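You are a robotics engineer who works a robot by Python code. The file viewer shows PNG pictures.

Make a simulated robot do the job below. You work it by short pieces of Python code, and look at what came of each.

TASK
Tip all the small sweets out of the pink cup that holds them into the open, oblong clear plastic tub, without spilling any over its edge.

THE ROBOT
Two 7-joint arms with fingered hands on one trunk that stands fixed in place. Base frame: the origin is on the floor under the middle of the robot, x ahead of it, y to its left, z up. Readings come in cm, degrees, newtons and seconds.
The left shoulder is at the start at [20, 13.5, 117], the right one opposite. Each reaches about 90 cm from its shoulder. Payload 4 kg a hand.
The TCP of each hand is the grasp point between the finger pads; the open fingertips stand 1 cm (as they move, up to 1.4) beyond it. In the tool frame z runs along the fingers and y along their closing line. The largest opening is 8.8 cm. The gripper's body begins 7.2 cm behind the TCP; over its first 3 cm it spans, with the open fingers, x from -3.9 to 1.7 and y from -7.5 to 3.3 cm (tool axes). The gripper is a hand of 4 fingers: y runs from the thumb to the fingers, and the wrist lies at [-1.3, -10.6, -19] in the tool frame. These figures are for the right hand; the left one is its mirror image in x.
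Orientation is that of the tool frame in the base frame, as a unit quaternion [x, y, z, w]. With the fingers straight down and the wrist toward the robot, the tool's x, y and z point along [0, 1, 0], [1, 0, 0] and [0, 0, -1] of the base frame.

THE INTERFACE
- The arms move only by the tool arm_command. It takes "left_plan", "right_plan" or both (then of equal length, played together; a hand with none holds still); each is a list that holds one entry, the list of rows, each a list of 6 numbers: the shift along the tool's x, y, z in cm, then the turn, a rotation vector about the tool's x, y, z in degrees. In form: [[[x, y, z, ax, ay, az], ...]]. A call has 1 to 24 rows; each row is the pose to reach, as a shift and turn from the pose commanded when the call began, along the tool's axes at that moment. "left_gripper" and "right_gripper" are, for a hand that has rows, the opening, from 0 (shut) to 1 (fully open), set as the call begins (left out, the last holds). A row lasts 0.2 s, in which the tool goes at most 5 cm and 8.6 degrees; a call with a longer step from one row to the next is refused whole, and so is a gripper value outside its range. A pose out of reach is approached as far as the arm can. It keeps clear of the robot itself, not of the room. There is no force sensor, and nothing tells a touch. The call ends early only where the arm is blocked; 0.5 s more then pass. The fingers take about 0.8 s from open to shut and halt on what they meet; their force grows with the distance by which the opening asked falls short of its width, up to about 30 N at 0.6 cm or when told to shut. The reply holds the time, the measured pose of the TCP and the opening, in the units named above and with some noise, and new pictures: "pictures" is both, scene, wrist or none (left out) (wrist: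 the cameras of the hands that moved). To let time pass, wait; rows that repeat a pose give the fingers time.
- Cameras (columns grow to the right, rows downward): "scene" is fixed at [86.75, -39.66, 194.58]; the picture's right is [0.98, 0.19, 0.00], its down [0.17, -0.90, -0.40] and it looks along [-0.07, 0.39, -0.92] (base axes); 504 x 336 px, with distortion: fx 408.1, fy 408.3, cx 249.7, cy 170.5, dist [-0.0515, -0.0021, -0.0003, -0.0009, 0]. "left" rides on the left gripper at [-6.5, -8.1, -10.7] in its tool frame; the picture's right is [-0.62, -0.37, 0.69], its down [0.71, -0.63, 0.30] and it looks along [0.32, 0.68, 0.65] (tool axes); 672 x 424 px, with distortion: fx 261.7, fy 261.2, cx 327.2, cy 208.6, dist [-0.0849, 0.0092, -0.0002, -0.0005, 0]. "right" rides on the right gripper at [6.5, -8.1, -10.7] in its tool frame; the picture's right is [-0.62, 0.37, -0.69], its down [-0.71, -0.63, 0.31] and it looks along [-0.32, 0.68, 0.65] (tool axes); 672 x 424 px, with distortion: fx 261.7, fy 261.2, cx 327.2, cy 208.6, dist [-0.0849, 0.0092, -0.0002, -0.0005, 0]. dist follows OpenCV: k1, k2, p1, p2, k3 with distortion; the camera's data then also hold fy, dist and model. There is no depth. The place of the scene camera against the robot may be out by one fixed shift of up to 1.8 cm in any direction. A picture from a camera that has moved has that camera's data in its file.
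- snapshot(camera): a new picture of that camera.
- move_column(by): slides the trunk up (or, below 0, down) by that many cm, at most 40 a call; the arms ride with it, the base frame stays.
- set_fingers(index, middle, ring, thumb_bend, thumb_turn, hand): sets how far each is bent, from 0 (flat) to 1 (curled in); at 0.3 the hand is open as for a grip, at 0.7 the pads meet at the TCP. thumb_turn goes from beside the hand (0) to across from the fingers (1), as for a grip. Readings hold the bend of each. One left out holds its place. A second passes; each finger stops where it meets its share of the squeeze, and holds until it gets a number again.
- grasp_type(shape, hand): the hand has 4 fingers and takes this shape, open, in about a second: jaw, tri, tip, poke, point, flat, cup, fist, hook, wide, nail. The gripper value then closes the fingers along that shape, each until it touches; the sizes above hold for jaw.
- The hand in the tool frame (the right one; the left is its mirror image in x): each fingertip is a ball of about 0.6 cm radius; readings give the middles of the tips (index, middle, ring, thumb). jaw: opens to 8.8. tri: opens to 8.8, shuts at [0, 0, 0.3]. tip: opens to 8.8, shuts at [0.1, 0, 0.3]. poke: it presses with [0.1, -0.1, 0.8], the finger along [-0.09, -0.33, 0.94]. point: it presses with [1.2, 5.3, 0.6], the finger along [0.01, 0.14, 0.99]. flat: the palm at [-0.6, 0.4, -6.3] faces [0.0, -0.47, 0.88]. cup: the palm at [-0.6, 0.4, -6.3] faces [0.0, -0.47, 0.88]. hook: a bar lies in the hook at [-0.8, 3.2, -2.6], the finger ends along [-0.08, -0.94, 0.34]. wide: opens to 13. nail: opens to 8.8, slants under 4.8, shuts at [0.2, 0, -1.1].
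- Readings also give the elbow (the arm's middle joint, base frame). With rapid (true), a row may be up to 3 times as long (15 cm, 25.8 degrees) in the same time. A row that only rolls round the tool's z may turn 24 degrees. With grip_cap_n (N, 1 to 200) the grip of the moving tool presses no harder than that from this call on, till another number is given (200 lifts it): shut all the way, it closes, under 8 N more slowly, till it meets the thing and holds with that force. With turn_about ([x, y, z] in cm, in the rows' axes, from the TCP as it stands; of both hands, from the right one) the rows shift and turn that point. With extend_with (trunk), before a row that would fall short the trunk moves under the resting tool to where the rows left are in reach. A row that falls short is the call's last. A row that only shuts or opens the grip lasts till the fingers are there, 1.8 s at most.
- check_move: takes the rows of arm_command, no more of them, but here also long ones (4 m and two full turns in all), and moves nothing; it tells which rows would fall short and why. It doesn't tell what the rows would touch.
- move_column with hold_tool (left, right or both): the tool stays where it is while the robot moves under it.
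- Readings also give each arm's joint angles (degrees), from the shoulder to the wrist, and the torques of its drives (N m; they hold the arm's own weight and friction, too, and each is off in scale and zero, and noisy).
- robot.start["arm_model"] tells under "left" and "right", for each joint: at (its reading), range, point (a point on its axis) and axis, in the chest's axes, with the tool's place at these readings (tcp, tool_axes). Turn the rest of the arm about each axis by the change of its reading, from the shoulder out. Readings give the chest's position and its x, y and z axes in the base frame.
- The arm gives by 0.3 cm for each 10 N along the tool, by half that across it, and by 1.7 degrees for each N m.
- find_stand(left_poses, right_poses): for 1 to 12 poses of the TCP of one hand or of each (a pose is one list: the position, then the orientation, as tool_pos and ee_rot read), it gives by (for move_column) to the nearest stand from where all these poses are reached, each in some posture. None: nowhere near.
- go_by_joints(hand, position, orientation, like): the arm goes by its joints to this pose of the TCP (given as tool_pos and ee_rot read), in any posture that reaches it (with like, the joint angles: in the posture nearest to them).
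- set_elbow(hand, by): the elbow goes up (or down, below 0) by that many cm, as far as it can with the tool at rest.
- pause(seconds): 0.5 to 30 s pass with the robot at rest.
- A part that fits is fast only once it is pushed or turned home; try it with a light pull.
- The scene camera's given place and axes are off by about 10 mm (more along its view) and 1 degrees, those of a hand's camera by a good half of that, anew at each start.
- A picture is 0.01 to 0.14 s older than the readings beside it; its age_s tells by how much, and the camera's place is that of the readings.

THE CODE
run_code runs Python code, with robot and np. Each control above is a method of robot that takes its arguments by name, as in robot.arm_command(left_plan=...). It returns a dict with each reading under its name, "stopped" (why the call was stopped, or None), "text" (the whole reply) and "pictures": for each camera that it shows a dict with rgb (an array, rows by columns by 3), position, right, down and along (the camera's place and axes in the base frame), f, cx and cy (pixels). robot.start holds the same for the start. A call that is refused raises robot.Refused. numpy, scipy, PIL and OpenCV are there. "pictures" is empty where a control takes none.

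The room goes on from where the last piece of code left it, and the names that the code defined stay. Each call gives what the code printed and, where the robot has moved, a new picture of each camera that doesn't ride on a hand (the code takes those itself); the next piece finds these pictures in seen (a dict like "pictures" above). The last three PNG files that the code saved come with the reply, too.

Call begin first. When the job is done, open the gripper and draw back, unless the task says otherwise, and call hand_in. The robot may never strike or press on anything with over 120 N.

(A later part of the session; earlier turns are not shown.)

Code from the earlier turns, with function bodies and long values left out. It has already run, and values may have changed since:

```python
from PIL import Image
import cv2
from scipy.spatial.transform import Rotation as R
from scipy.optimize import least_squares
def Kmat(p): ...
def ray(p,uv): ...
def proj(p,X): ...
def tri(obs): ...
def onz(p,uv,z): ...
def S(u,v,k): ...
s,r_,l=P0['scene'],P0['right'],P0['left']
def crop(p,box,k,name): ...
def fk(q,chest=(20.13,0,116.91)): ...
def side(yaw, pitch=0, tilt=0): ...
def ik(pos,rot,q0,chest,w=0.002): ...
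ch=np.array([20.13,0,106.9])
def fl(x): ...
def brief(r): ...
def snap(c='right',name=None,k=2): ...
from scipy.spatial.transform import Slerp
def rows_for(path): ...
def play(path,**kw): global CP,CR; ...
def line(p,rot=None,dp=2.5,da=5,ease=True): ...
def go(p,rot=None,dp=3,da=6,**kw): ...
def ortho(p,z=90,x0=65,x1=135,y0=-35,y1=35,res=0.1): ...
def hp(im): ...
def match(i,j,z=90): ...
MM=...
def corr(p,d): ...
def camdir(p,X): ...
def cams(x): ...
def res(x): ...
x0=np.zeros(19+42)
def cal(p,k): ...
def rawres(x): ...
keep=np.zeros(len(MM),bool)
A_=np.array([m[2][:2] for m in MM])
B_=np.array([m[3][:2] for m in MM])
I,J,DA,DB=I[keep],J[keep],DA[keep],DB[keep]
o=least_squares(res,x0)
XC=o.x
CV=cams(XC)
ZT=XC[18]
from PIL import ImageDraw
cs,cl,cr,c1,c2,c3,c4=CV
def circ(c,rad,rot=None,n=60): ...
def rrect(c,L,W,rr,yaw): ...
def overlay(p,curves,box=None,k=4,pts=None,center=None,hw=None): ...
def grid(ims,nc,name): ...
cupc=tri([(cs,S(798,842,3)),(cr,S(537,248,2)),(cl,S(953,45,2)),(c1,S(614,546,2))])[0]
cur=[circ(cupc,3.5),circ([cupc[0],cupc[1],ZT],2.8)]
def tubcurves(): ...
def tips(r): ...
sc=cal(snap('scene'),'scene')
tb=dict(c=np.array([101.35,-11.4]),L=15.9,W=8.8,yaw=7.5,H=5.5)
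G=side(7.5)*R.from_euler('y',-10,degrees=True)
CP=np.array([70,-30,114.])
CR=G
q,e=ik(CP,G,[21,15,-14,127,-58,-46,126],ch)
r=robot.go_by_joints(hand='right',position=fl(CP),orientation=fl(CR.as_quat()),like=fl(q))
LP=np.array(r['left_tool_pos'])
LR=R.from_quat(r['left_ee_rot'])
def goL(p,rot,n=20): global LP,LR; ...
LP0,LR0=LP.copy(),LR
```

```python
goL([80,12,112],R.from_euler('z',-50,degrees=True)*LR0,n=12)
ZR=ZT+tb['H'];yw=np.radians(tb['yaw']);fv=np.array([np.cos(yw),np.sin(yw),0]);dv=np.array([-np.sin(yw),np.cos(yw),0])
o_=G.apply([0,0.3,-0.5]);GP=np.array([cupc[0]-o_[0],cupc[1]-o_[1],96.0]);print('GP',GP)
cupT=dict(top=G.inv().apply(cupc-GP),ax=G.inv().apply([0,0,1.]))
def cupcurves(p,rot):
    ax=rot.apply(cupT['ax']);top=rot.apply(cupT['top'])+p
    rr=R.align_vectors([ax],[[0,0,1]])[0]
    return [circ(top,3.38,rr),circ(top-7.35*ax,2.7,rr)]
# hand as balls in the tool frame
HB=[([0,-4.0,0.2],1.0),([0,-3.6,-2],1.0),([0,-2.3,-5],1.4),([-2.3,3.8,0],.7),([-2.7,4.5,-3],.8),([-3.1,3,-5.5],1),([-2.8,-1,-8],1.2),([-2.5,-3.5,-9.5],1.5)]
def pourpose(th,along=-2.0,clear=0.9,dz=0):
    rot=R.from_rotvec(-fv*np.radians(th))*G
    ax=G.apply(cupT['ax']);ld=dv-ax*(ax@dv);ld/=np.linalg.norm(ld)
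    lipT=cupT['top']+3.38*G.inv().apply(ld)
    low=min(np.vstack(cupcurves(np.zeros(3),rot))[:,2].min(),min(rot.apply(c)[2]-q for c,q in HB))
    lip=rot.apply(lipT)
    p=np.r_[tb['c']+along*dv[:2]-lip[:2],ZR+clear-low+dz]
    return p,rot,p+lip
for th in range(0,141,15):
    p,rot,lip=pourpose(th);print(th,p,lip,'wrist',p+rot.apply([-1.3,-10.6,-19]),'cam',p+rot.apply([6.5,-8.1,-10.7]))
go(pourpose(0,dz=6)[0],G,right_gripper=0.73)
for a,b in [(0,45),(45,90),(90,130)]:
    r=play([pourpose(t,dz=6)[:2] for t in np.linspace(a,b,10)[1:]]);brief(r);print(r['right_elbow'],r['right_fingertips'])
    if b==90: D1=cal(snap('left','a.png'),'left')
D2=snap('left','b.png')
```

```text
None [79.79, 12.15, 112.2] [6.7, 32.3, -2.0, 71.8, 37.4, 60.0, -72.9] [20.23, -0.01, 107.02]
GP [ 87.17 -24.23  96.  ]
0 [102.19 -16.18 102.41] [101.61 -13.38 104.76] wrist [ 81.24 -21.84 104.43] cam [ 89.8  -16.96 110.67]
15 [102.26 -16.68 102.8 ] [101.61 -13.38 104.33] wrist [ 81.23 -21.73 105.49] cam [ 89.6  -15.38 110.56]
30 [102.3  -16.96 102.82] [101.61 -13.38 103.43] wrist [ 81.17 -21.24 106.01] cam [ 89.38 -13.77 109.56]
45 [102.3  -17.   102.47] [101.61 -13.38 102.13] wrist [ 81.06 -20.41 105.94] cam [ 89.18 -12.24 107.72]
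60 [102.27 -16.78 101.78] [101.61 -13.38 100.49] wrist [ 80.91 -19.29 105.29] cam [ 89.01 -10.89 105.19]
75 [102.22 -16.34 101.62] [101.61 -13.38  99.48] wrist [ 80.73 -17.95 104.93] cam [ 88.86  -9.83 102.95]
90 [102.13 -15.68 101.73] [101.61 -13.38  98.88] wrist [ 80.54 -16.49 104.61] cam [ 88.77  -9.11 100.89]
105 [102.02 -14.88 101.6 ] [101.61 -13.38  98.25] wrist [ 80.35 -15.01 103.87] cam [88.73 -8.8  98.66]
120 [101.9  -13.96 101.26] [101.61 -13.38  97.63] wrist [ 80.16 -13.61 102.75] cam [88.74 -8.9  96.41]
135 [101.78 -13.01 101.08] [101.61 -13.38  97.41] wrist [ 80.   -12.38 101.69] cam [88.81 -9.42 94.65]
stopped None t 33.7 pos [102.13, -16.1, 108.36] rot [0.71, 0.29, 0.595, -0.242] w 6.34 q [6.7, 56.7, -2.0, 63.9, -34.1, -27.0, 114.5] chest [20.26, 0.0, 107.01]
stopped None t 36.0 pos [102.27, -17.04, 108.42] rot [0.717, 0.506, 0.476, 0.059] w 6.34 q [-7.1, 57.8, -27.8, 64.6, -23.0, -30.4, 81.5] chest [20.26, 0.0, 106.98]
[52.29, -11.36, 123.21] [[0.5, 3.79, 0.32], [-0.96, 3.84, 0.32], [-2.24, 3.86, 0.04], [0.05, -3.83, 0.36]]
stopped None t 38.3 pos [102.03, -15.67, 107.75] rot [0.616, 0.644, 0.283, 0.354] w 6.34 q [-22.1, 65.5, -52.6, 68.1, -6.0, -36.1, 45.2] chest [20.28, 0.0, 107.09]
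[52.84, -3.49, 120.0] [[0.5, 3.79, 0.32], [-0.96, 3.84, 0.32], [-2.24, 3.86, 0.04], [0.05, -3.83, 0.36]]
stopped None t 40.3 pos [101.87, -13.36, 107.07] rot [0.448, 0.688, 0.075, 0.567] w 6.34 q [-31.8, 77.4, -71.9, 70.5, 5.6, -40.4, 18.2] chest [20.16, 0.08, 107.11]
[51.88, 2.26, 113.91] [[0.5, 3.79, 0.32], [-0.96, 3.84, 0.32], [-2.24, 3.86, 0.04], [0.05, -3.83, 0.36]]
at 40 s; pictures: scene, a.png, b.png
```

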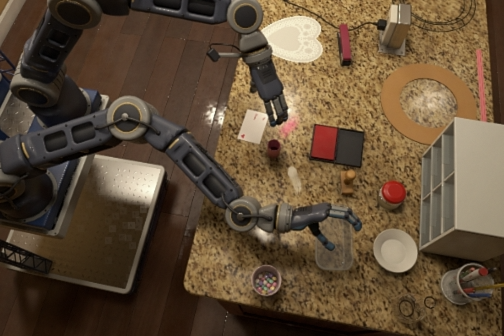

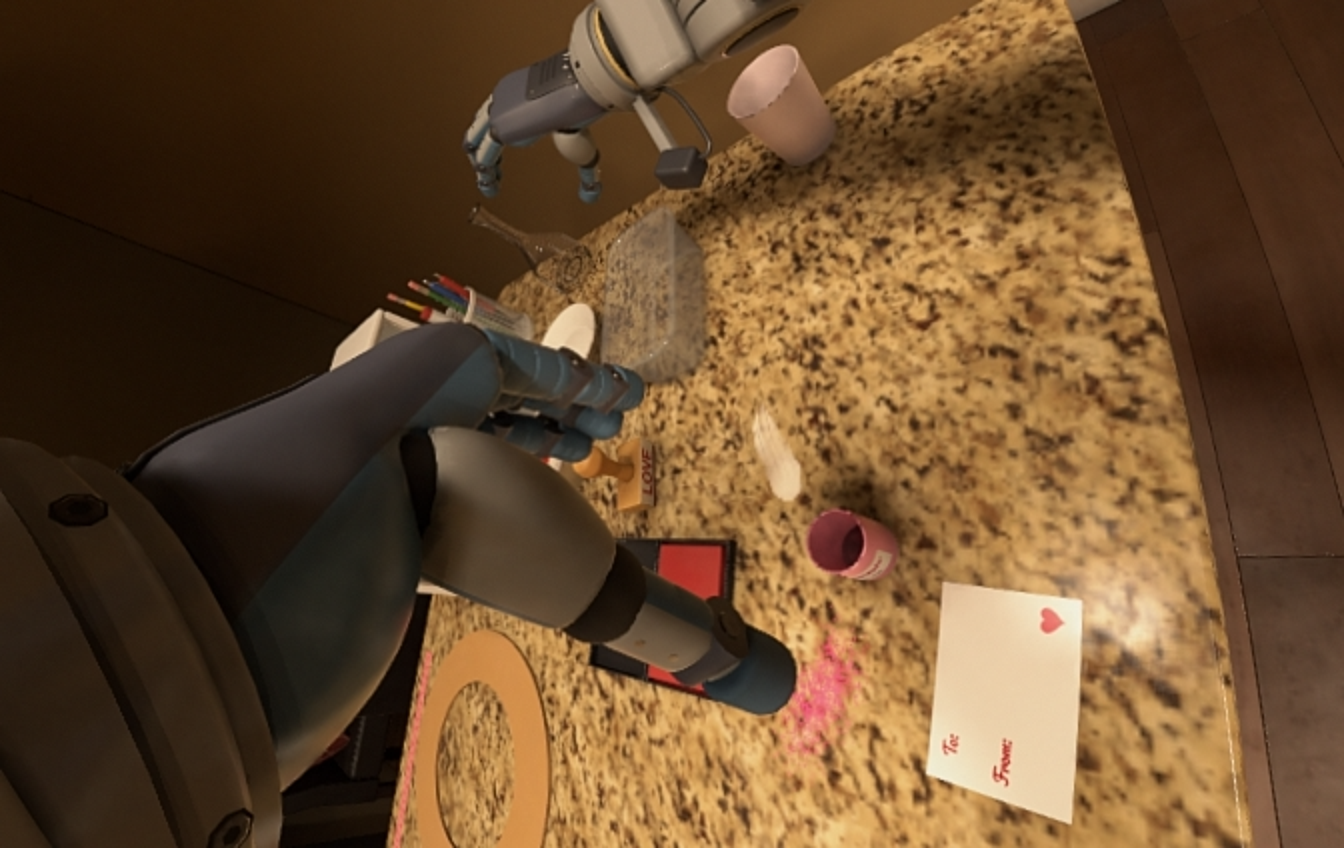

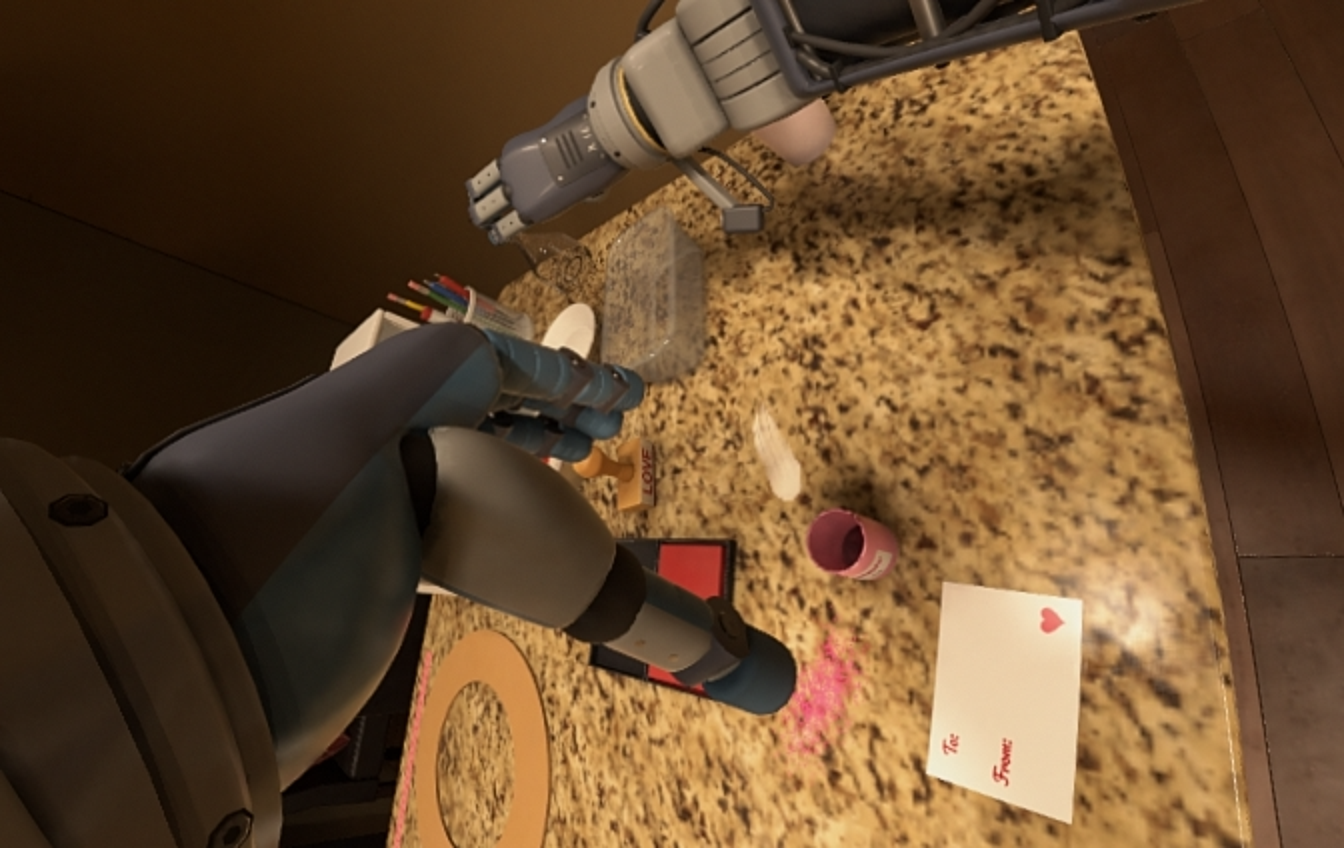

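```python
r=play([pourpose(t,dz=6)[:2] for t in np.linspace(130,0,23)[1:]],right_gripper=1.0);brief(r)
zt=G.apply([0,0,1.]);PRE=GP-9*zt;print(PRE)
go([PRE[0],PRE[1],109],G)
go(PRE,G,dp=2)
r=robot.pause(seconds=0.5)
w=cal(snap('right'),'right');sc=cal(snap('scene'),'scene');lf=cal(snap('left'),'left')
cur=[circ(cupc,3.38),circ([cupc[0],cupc[1],ZT],2.7)]
overlay(w,cur,pts=tips(r),k=2).save('a.png')
grid([overlay(sc,cur,pts=tips(r),box=(170,236,310,336),k=6),overlay(lf,cur,pts=tips(r),box=(340,0,540,130),k=4.5)],2,'b.png')
```

```text
stopped None t 45.1 pos [102.19, -16.16, 108.57] rot [0.708, 0.288, 0.597, -0.244] w 8.31 q [6.4, 57.0, -2.9, 63.4, -34.3, -27.3, 115.8] chest [20.28, 0.07, 106.95]
[ 80.84 -30.43  97.56]
stopped None t 48.0 pos [80.72, -30.33, 109.0] rot [0.709, 0.288, 0.597, -0.242] w 8.31 q [23.1, 34.9, -8.4, 108.8, -45.7, -57.3, 113.2] chest [20.26, 0.05, 106.98]
stopped None t 50.1 pos [80.92, -30.47, 97.41] rot [0.709, 0.288, 0.597, -0.243] w 8.31 q [23.6, 49.8, -7.7, 107.4, -39.4, -67.4, 103.3] chest [20.27, 0.05, 106.92]
at 51 s; pictures: scene, a.png, b.png
```

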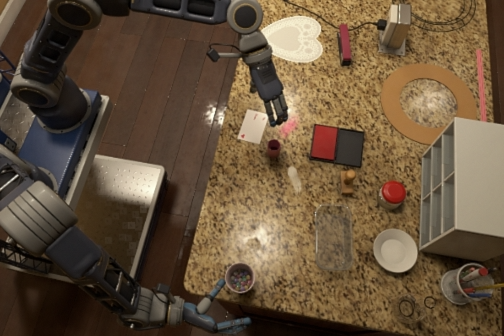

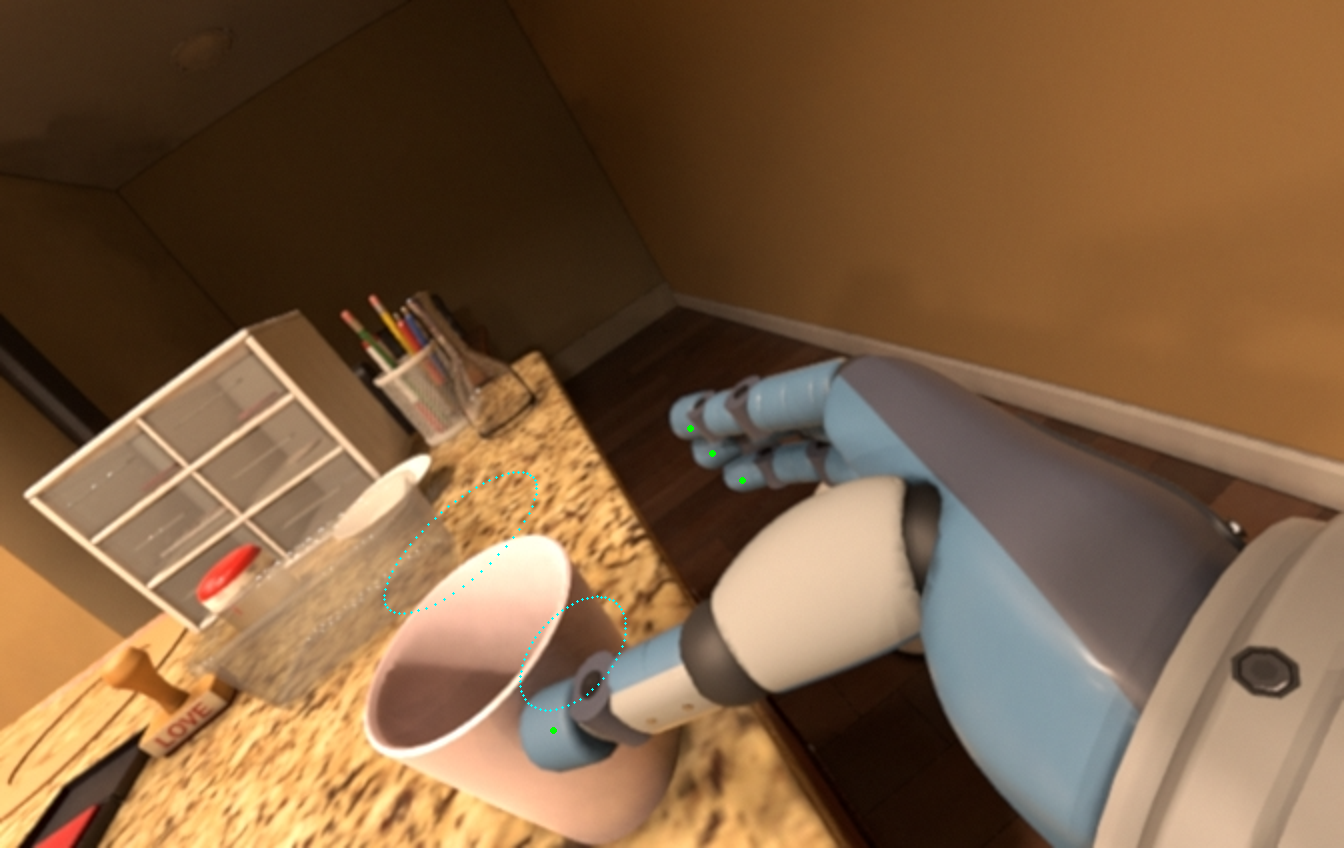

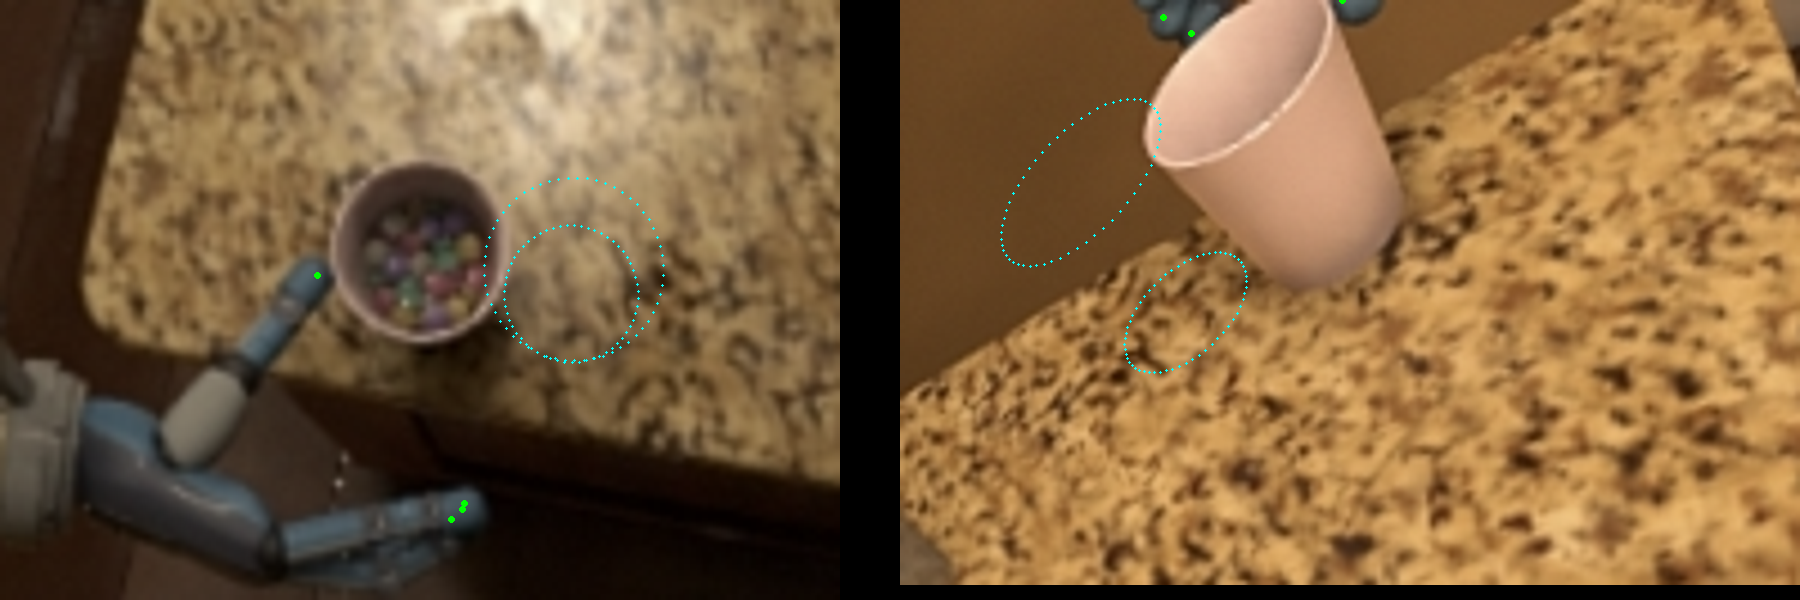

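```python
r=robot.pause(seconds=2);print(r['right_fingertips'],r['right_bend'],tips(r))
w=cal(snap('right'),'right');sc=cal(snap('scene'),'scene');lf=cal(snap('left'),'left')
cup0=cupc.copy()
c_new=onz(sc,(170+(421.5+.5)/6-.5,236+(252+.5)/6-.5),98.35);print(c_new,c_new-cup0)
cur=[circ(c_new,3.38),circ([c_new[0],c_new[1],ZT],2.7)]+tubcurves()
overlay(w,cur,pts=tips(r),k=2).save('a.png')
grid([overlay(sc,cur,pts=tips(r),box=(170,186,390,336),k=4),overlay(lf,cur,pts=tips(r),box=(270,0,500,200),k=4)],2,'b.png')
d=np.abs(sc['rgb'].astype(int)-s['rgb'].astype(int)).max(2)
grid([Image.fromarray(np.clip(d*3,0,255).astype('u1')).convert('RGB').resize((1008,672)),Image.fromarray(sc['rgb']).resize((1008,672),Image.BICUBIC)],2,'c.png')
```

```text
[[0.42, 4.92, 0.21], [-0.9, 5.02, 0.28], [-2.37, 4.99, -0.02], [0.05, -5.07, 0.15]] [0.3, 0.3, 0.3, 0.34, 0.97] [[ 84.55 -33.8   97.81]
 [ 84.51 -33.98  96.5 ]
 [ 84.1  -34.34  95.1 ]
 [ 77.49 -26.73  97.47]]
[ 81.27 -25.26  98.35] [-5.76 -0.47  0.  ]
at 53 s; pictures: scene, a.png, b.png
```

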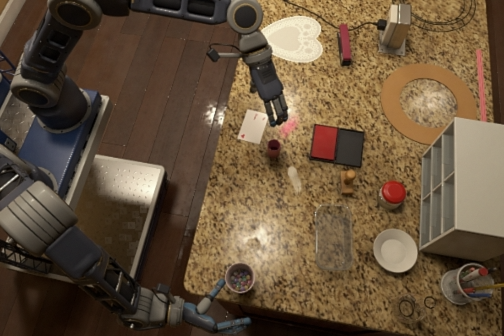

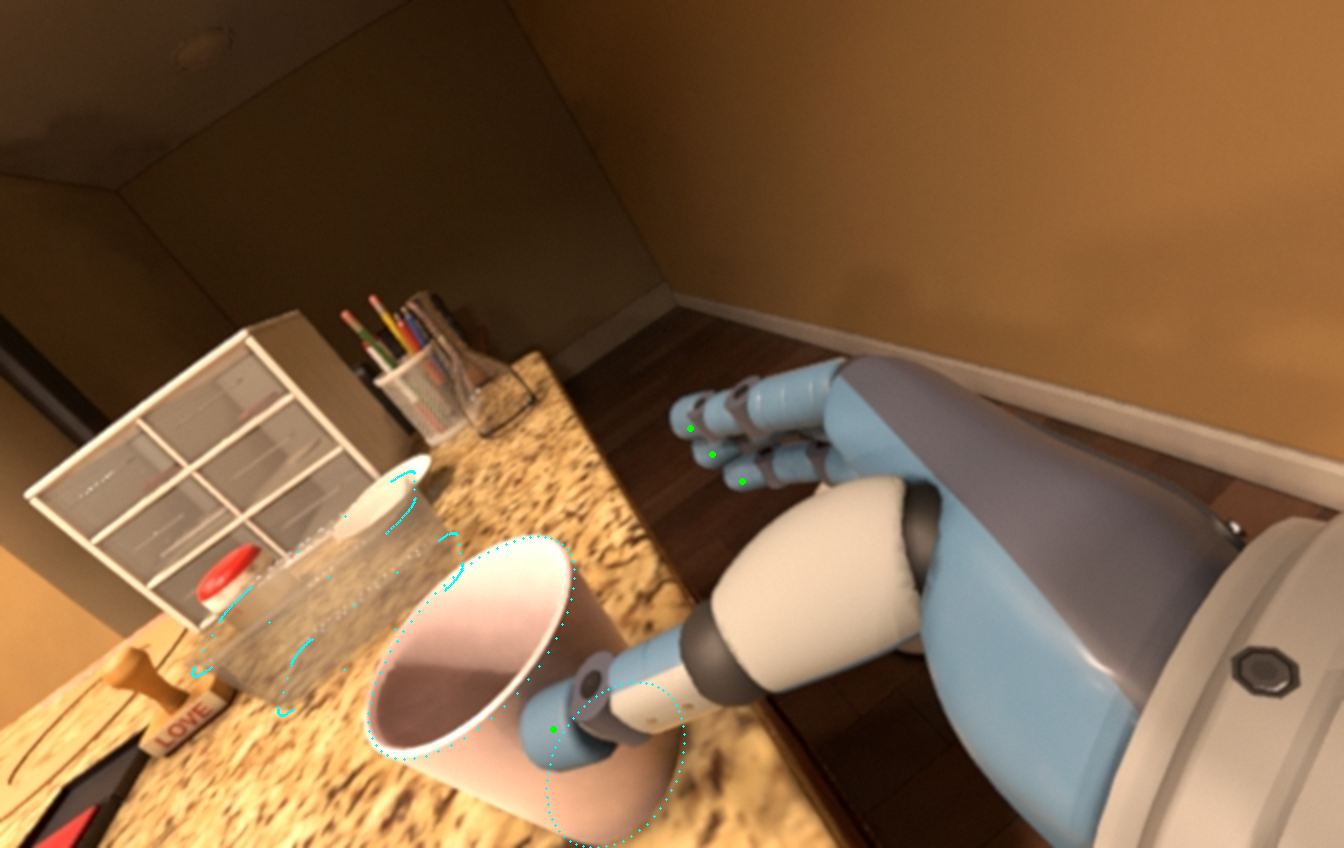

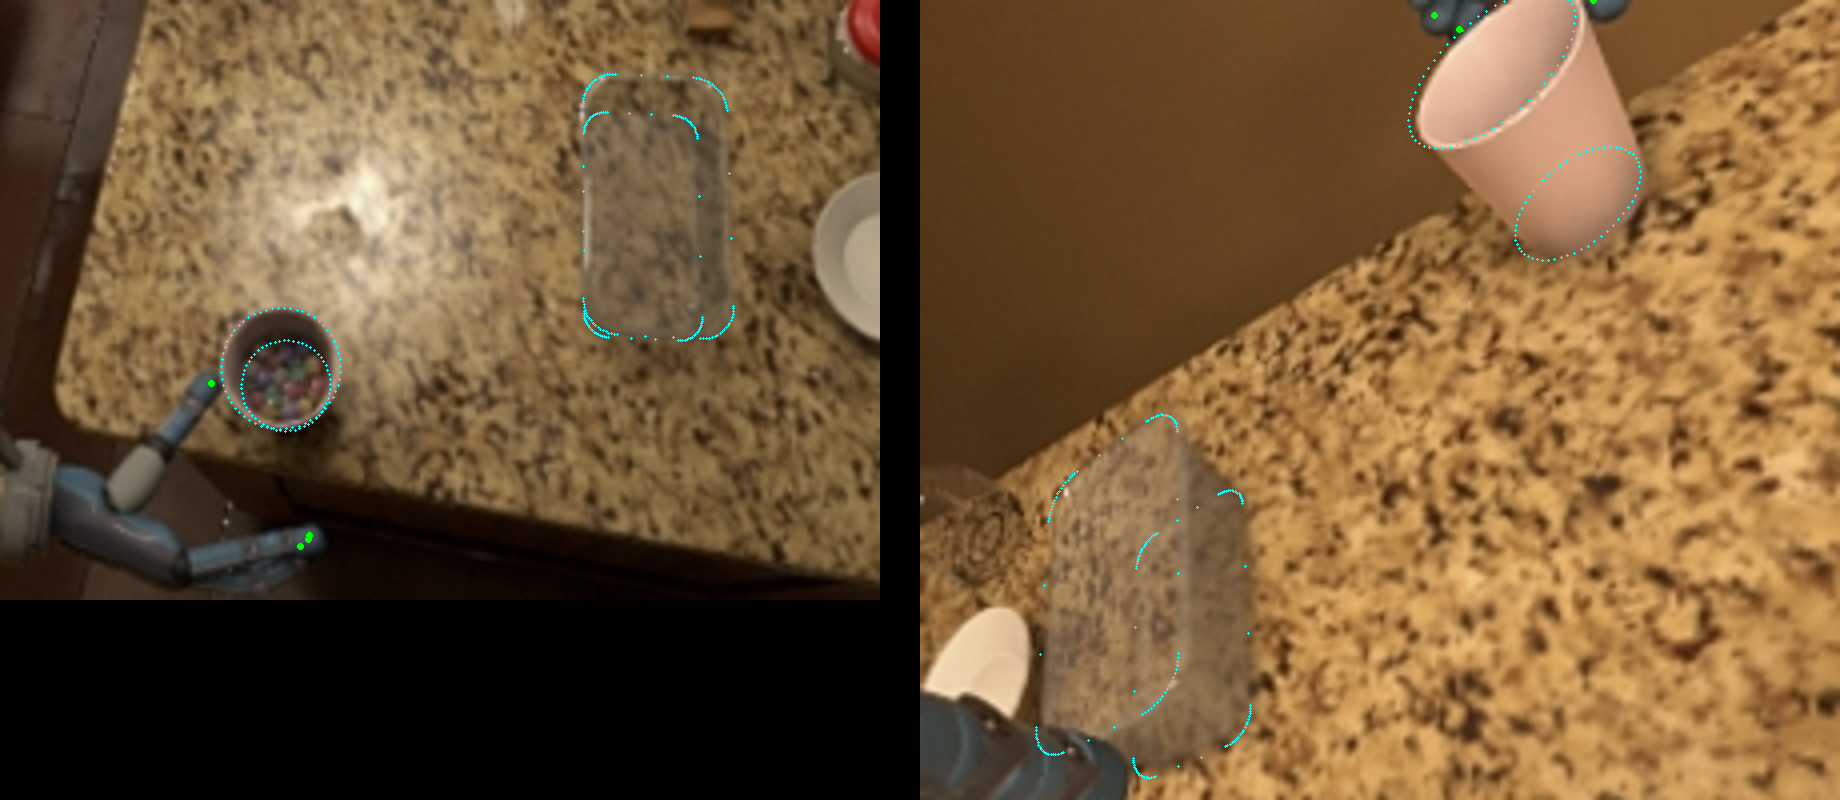

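```python
cupc=c_new.copy()
GP=np.array([cupc[0]-o_[0],cupc[1]-o_[1],96.0]);PRE=GP-9*zt;print(GP,PRE)
go(PRE,G,dp=1.5)
def look(cur,tag=''):
    global w,sc,lf,r
    r=robot.pause(seconds=0.5)
    w=cal(snap('right'),'right');sc=cal(snap('scene'),'scene');lf=cal(snap('left'),'left')
    overlay(w,cur,pts=tips(r),k=2).save('a.png')
    grid([overlay(sc,cur,pts=tips(r),center=CP,hw=55,k=7),overlay(lf,cur,pts=tips(r),center=CP,hw=95,k=4)],2,'b.png')
cur=[circ(cupc,3.38),circ([cupc[0],cupc[1],ZT],2.7)]
go(GP-5.5*zt,G,dp=1)
look(cur)
Image.fromarray(np.clip(d*3,0,255).astype('u1')).convert('RGB').resize((1008,672)).save('c.png')
```

```text
[ 81.41 -24.7   96.  ] [ 75.08 -30.9   97.56]
stopped None t 54.1 pos [75.0, -30.81, 97.55] rot [0.709, 0.288, 0.597, -0.242] w 8.31 q [27.0, 46.5, -8.8, 117.7, -42.2, -74.2, 99.7] chest [20.26, 0.05, 106.92]
stopped None t 55.8 pos [77.65, -28.26, 97.0] rot [0.709, 0.288, 0.597, -0.243] w 8.31 q [23.1, 48.0, -7.7, 115.5, -37.7, -72.1, 98.9] chest [20.2, -0.1, 107.01]
at 56 s; pictures: scene, a.png, b.png, c.png
```

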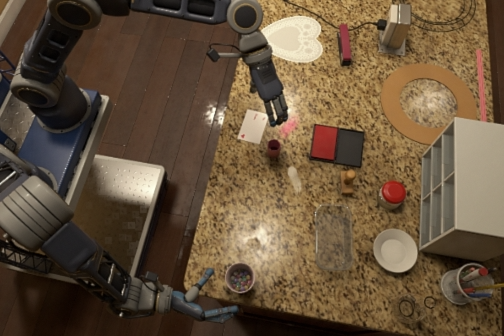

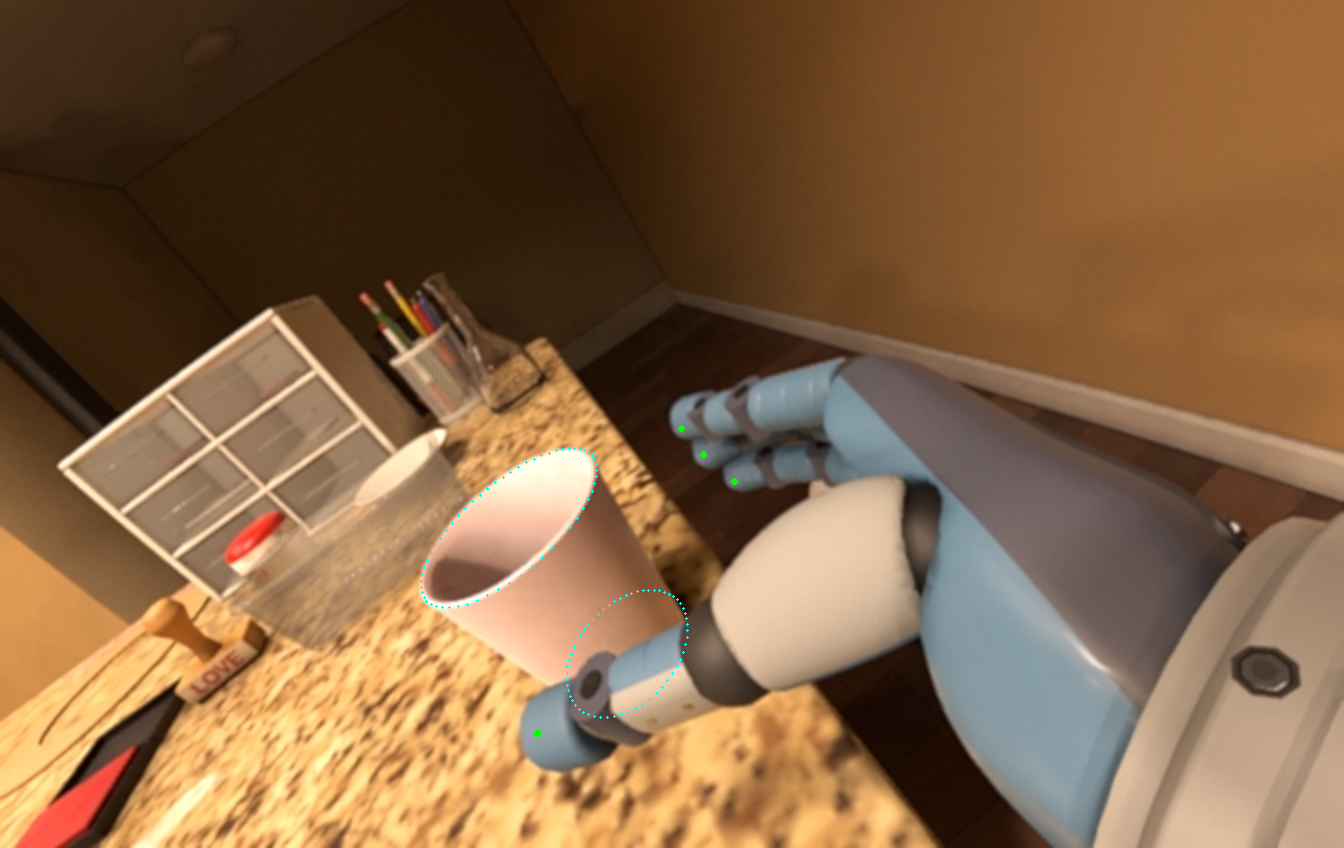

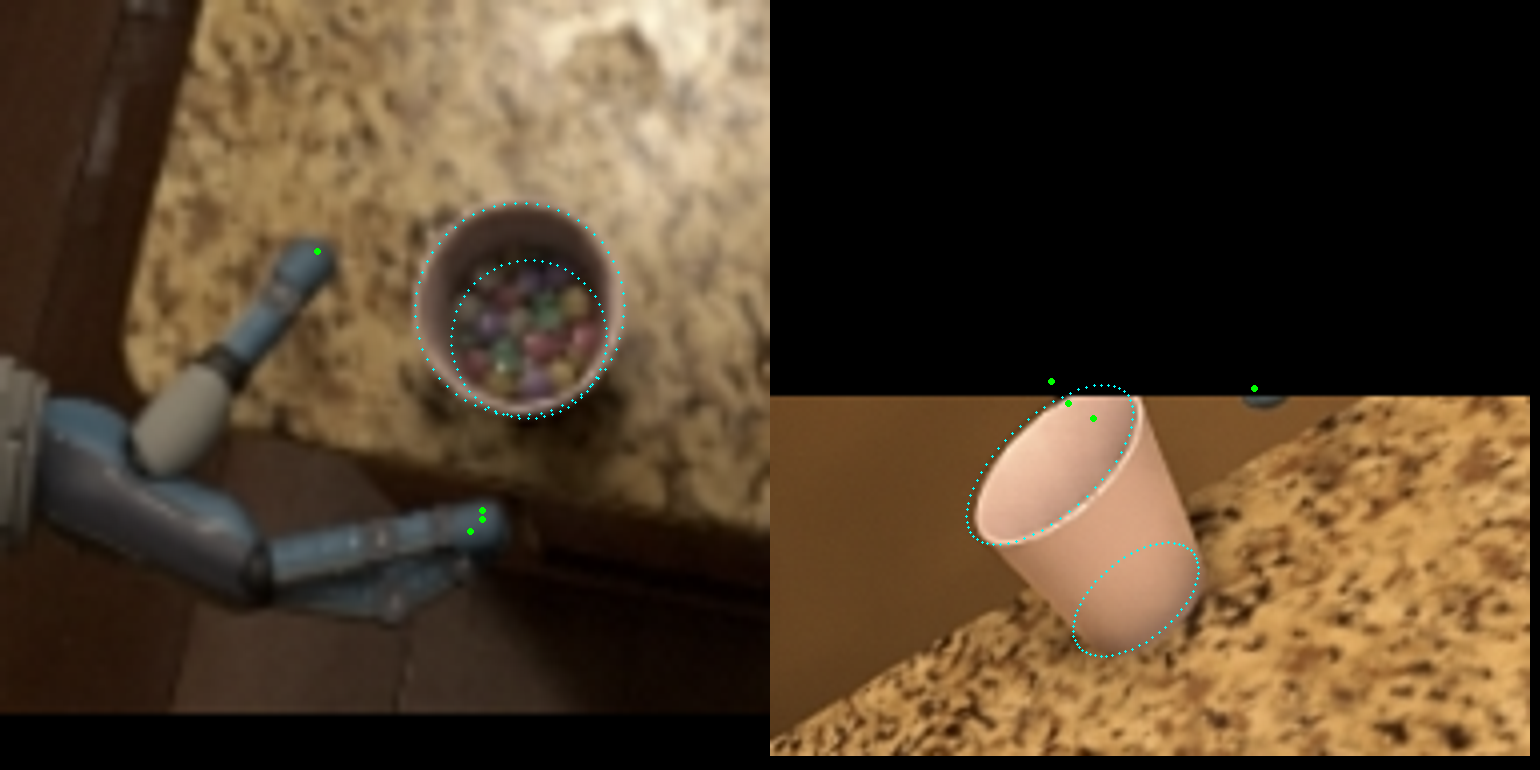

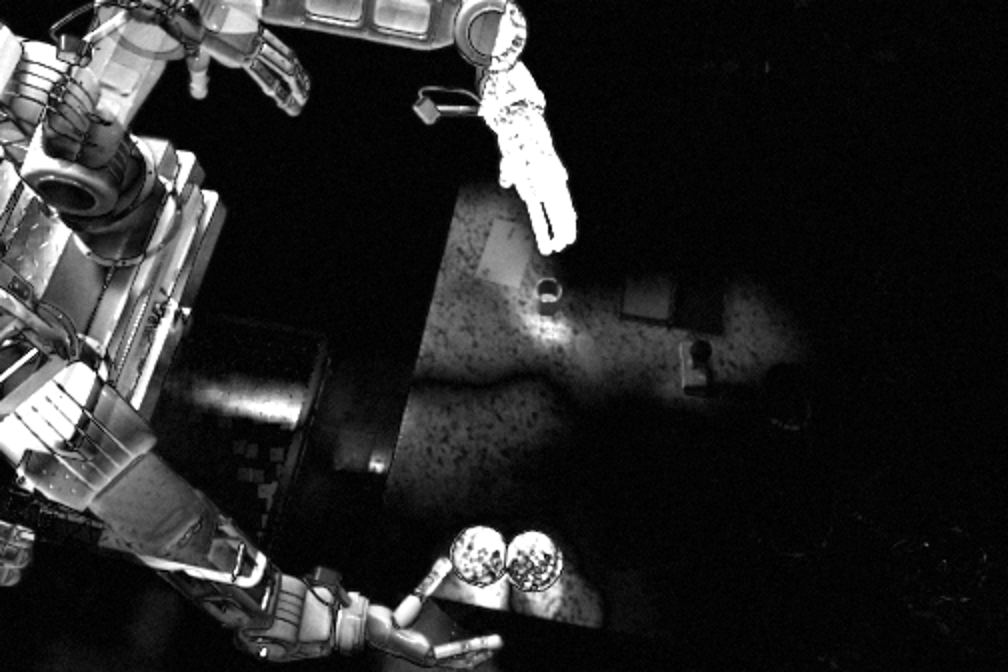

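```python
go(GP,G,dp=0.9)
look(cur)
```

```text
stopped None t 58.5 pos [81.41, -24.64, 95.96] rot [0.709, 0.288, 0.597, -0.243] w 8.31 q [18.7, 50.3, -4.8, 111.5, -31.3, -68.2, 96.7] chest [20.21, -0.09, 107.01]
at 59 s; pictures: scene, a.png, b.png
```

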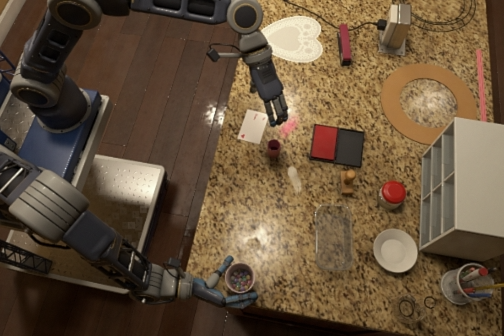

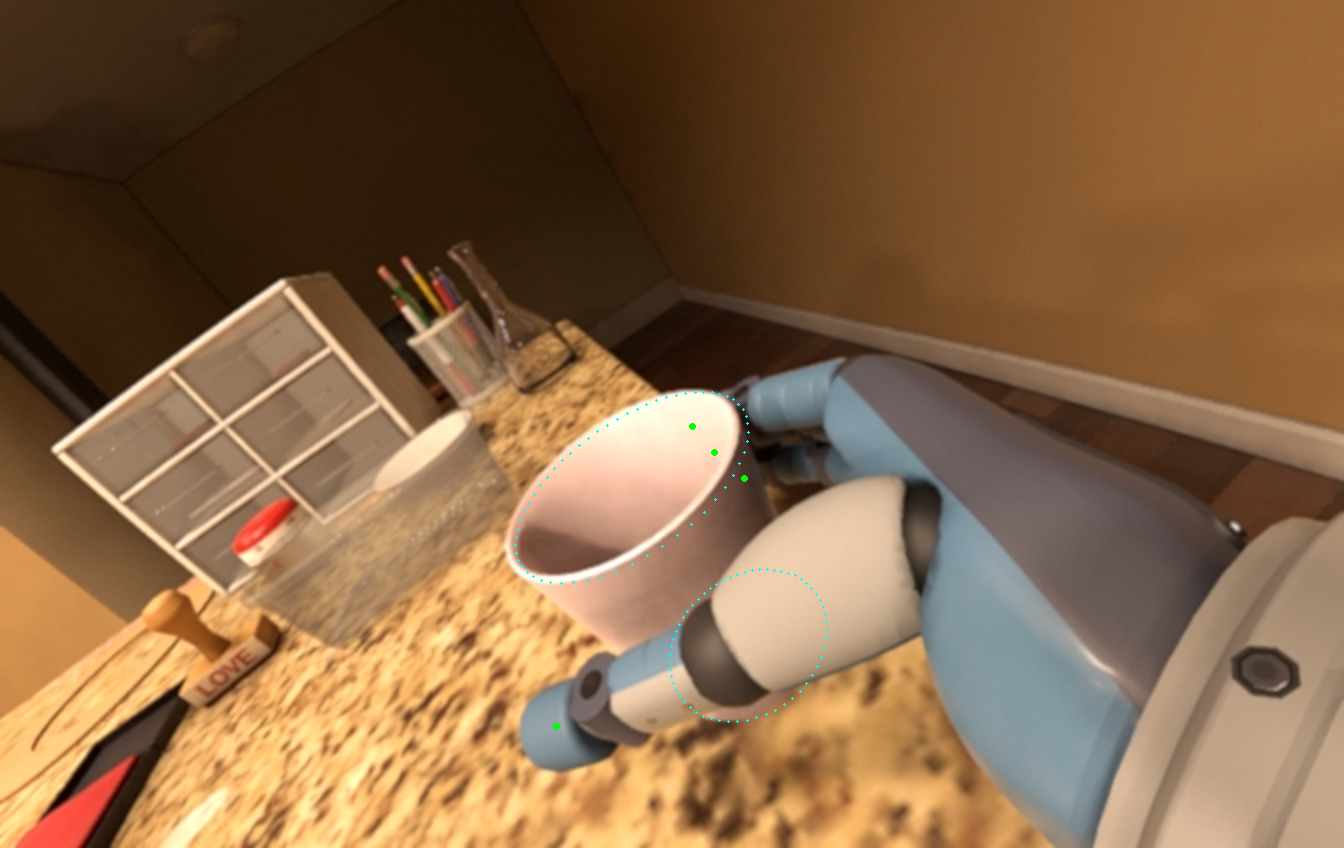

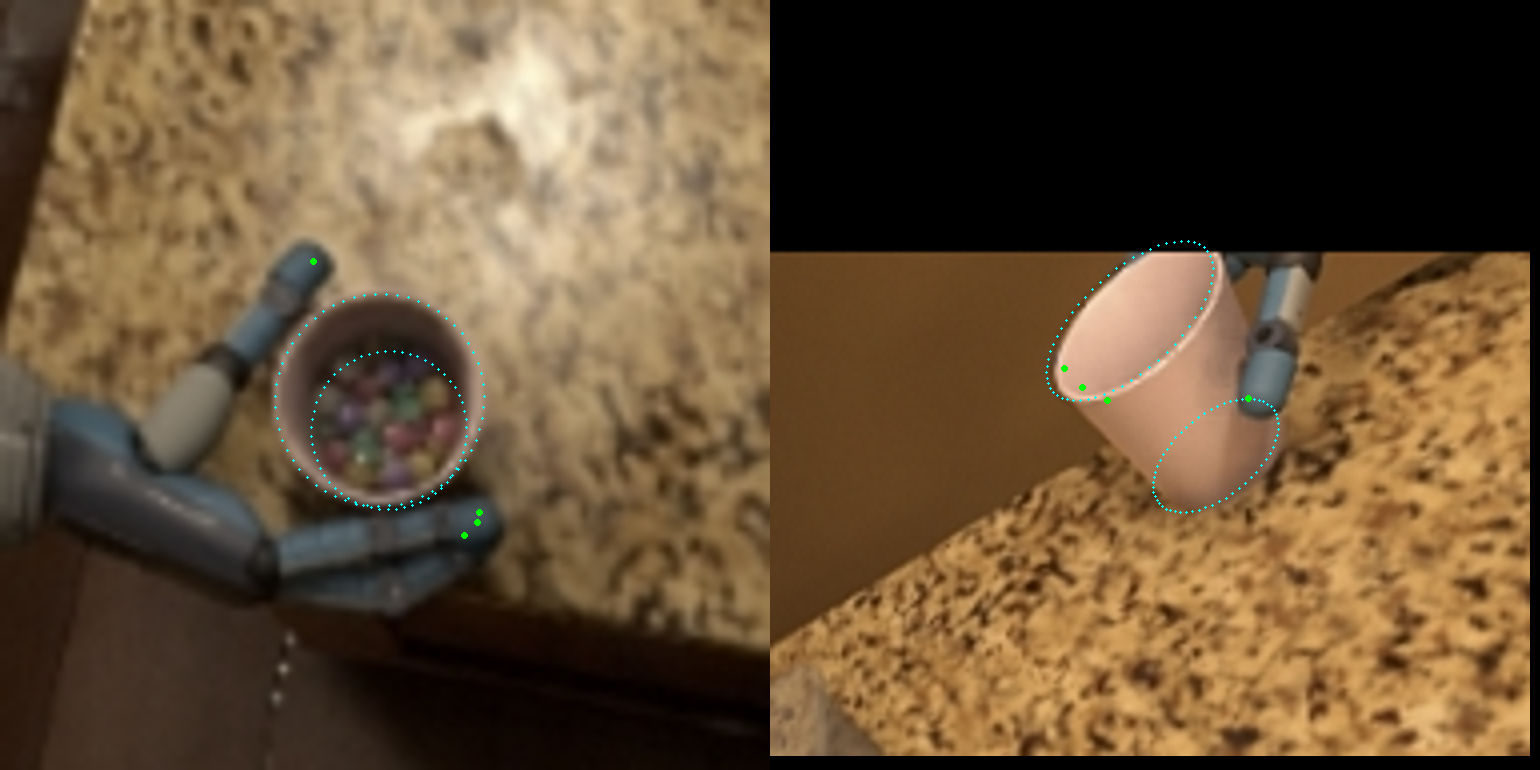

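```python
r=play([(CP,CR)]*4,right_gripper=0.0,grip_cap_n=6);brief(r);print(r['right_fingertips'],r['right_bend']);print(r['text'][-400:])
look(cur);brief(r);print(r['right_fingertips'],r['right_bend'])
```

```text
stopped None t 60.9 pos [81.4, -24.64, 95.98] rot [0.709, 0.288, 0.597, -0.243] w 5.72 q [18.7, 50.3, -4.8, 111.5, -31.3, -68.2, 96.7] chest [20.21, -0.09, 107.01]
[[0.51, 3.72, 0.3], [-0.9, 3.57, 0.33], [-2.28, 3.47, 0.0], [-0.07, -3.35, 0.36]] [0.42, 0.42, 0.44, 0.46, 0.99]
]]
right_joint angles: [18.7, 50.3, -4.8, 111.5, -31.3, -68.2, 96.7]
right_joint torques: [0.31, -17.96, -0.73, -3.39, 0.22, -0.79, -0.02]
right_elbow: [48.27, -23.39, 127.27]
right joints allow a turn about the tool's z of: [50.0, -360.0]
trunk travel left (down, up): [-52.5, 24.5]
chest position: [20.21, -0.09, 107.01]
chest axes: [[1.0, 0.0, -0.0017], [0.0, 1.0, 0.0001], [0.0017, -0.0001, 1.0]]
stopped None t 61.4 pos [81.4, -24.64, 95.98] rot [0.709, 0.288, 0.597, -0.243] w 5.73 q [18.7, 50.3, -4.8, 111.5, -31.3, -68.2, 96.7] chest [20.21, -0.09, 107.01]
[[0.51, 3.72, 0.3], [-0.9, 3.57, 0.33], [-2.28, 3.47, 0.0], [-0.07, -3.35, 0.36]] [0.42, 0.42, 0.44, 0.46, 0.99]
at 61 s; pictures: scene, a.png, b.png
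```

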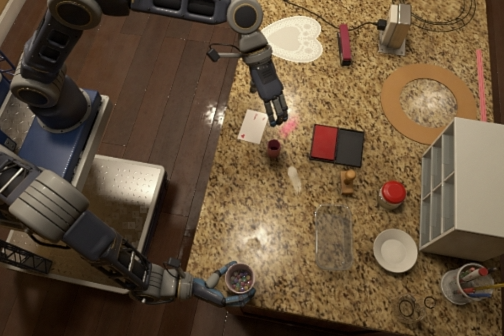

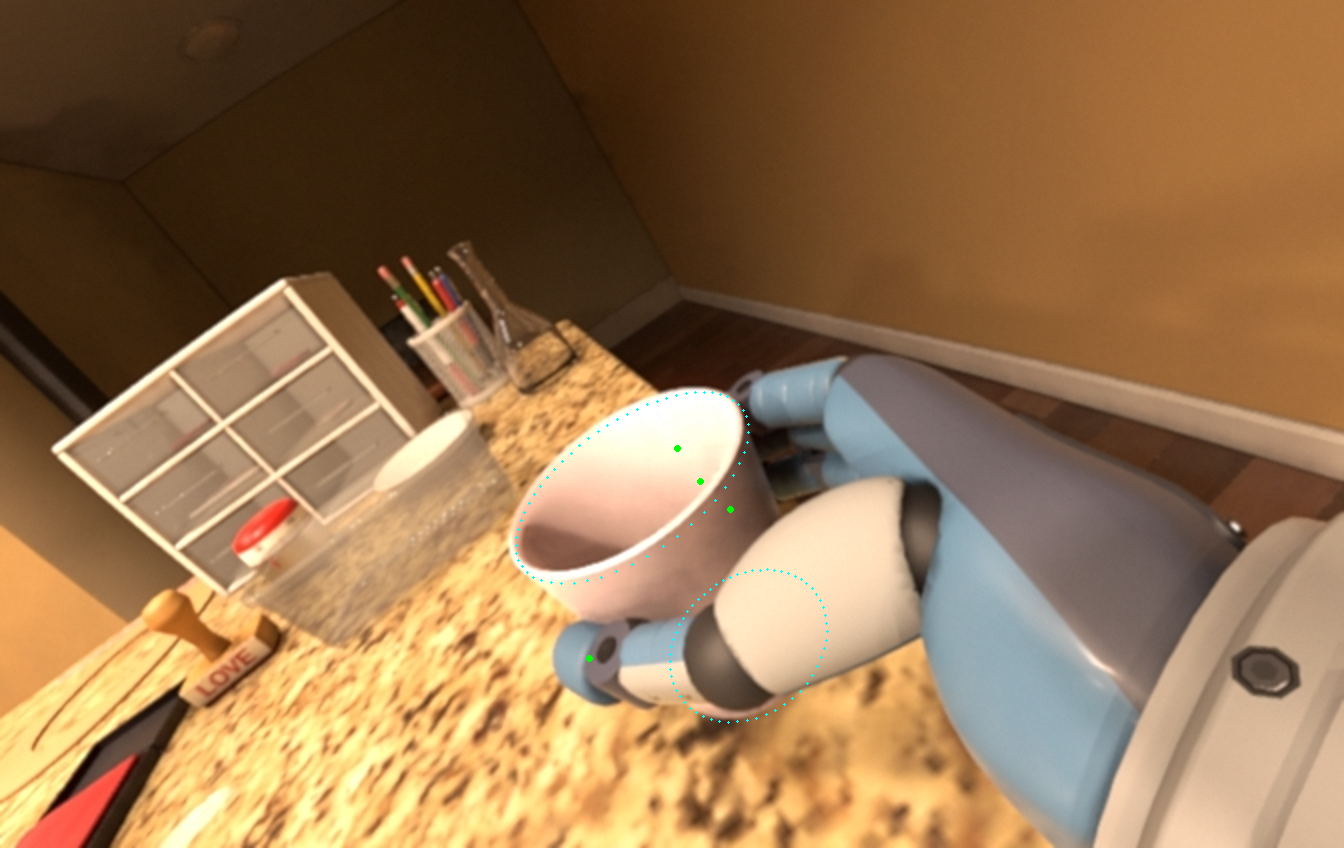

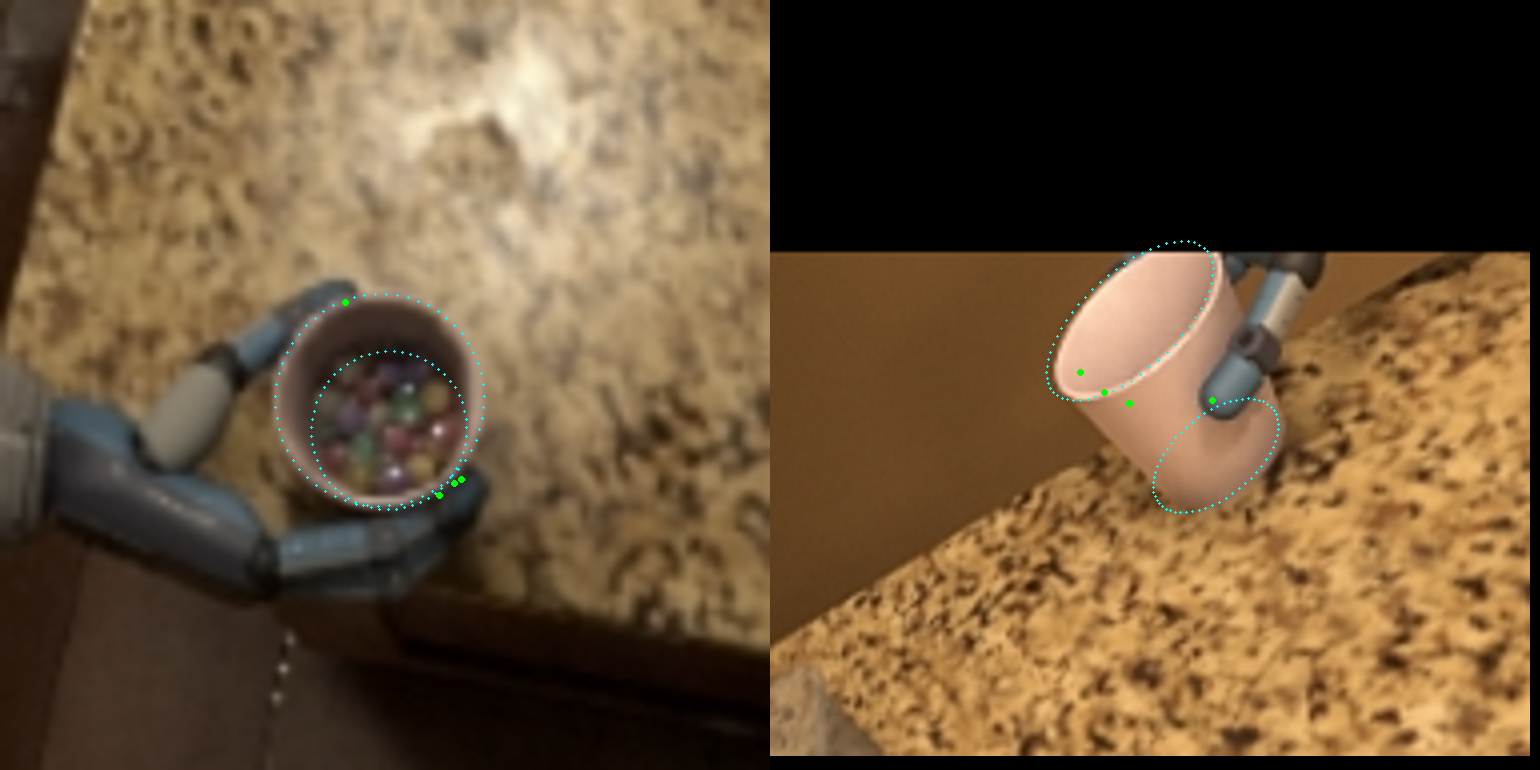

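```python
w_grip=w
r=play([(CP,CR)]*3,right_gripper=0.0,grip_cap_n=12);brief(r);print(r['right_fingertips'],r['right_bend'])
go(GP+[0,0,2],G,dp=0.6)
robot.pause(seconds=1)
look(cupcurves(CP,CR));brief(r);print(r['right_fingertips'],r['right_bend'])
```

```text
stopped None t 62.1 pos [81.41, -24.65, 95.98] rot [0.709, 0.288, 0.597, -0.243] w 5.52 q [18.7, 50.3, -4.8, 111.5, -31.3, -68.2, 96.7] chest [20.21, -0.09, 107.01]
[[0.54, 3.68, 0.3], [-0.9, 3.57, 0.33], [-2.28, 3.47, 0.0], [0.03, -3.25, 0.3]] [0.43, 0.43, 0.44, 0.47, 0.99]
stopped None t 63.6 pos [81.47, -24.71, 98.11] rot [0.709, 0.288, 0.597, -0.243] w 5.51 q [18.9, 47.3, -4.6, 112.2, -32.1, -66.2, 97.8] chest [20.21, -0.09, 107.01]
stopped None t 65.1 pos [81.48, -24.73, 98.12] rot [0.709, 0.288, 0.597, -0.243] w 5.65 q [18.9, 47.4, -4.6, 112.2, -32.1, -66.2, 97.9] chest [20.21, -0.09, 107.01]
[[0.44, 3.58, 0.38], [-0.9, 3.57, 0.33], [-2.28, 3.47, 0.0], [0.03, -3.25, 0.3]] [0.42, 0.43, 0.44, 0.47, 1.0]
at 65 s; pictures: scene, a.png, b.png
```

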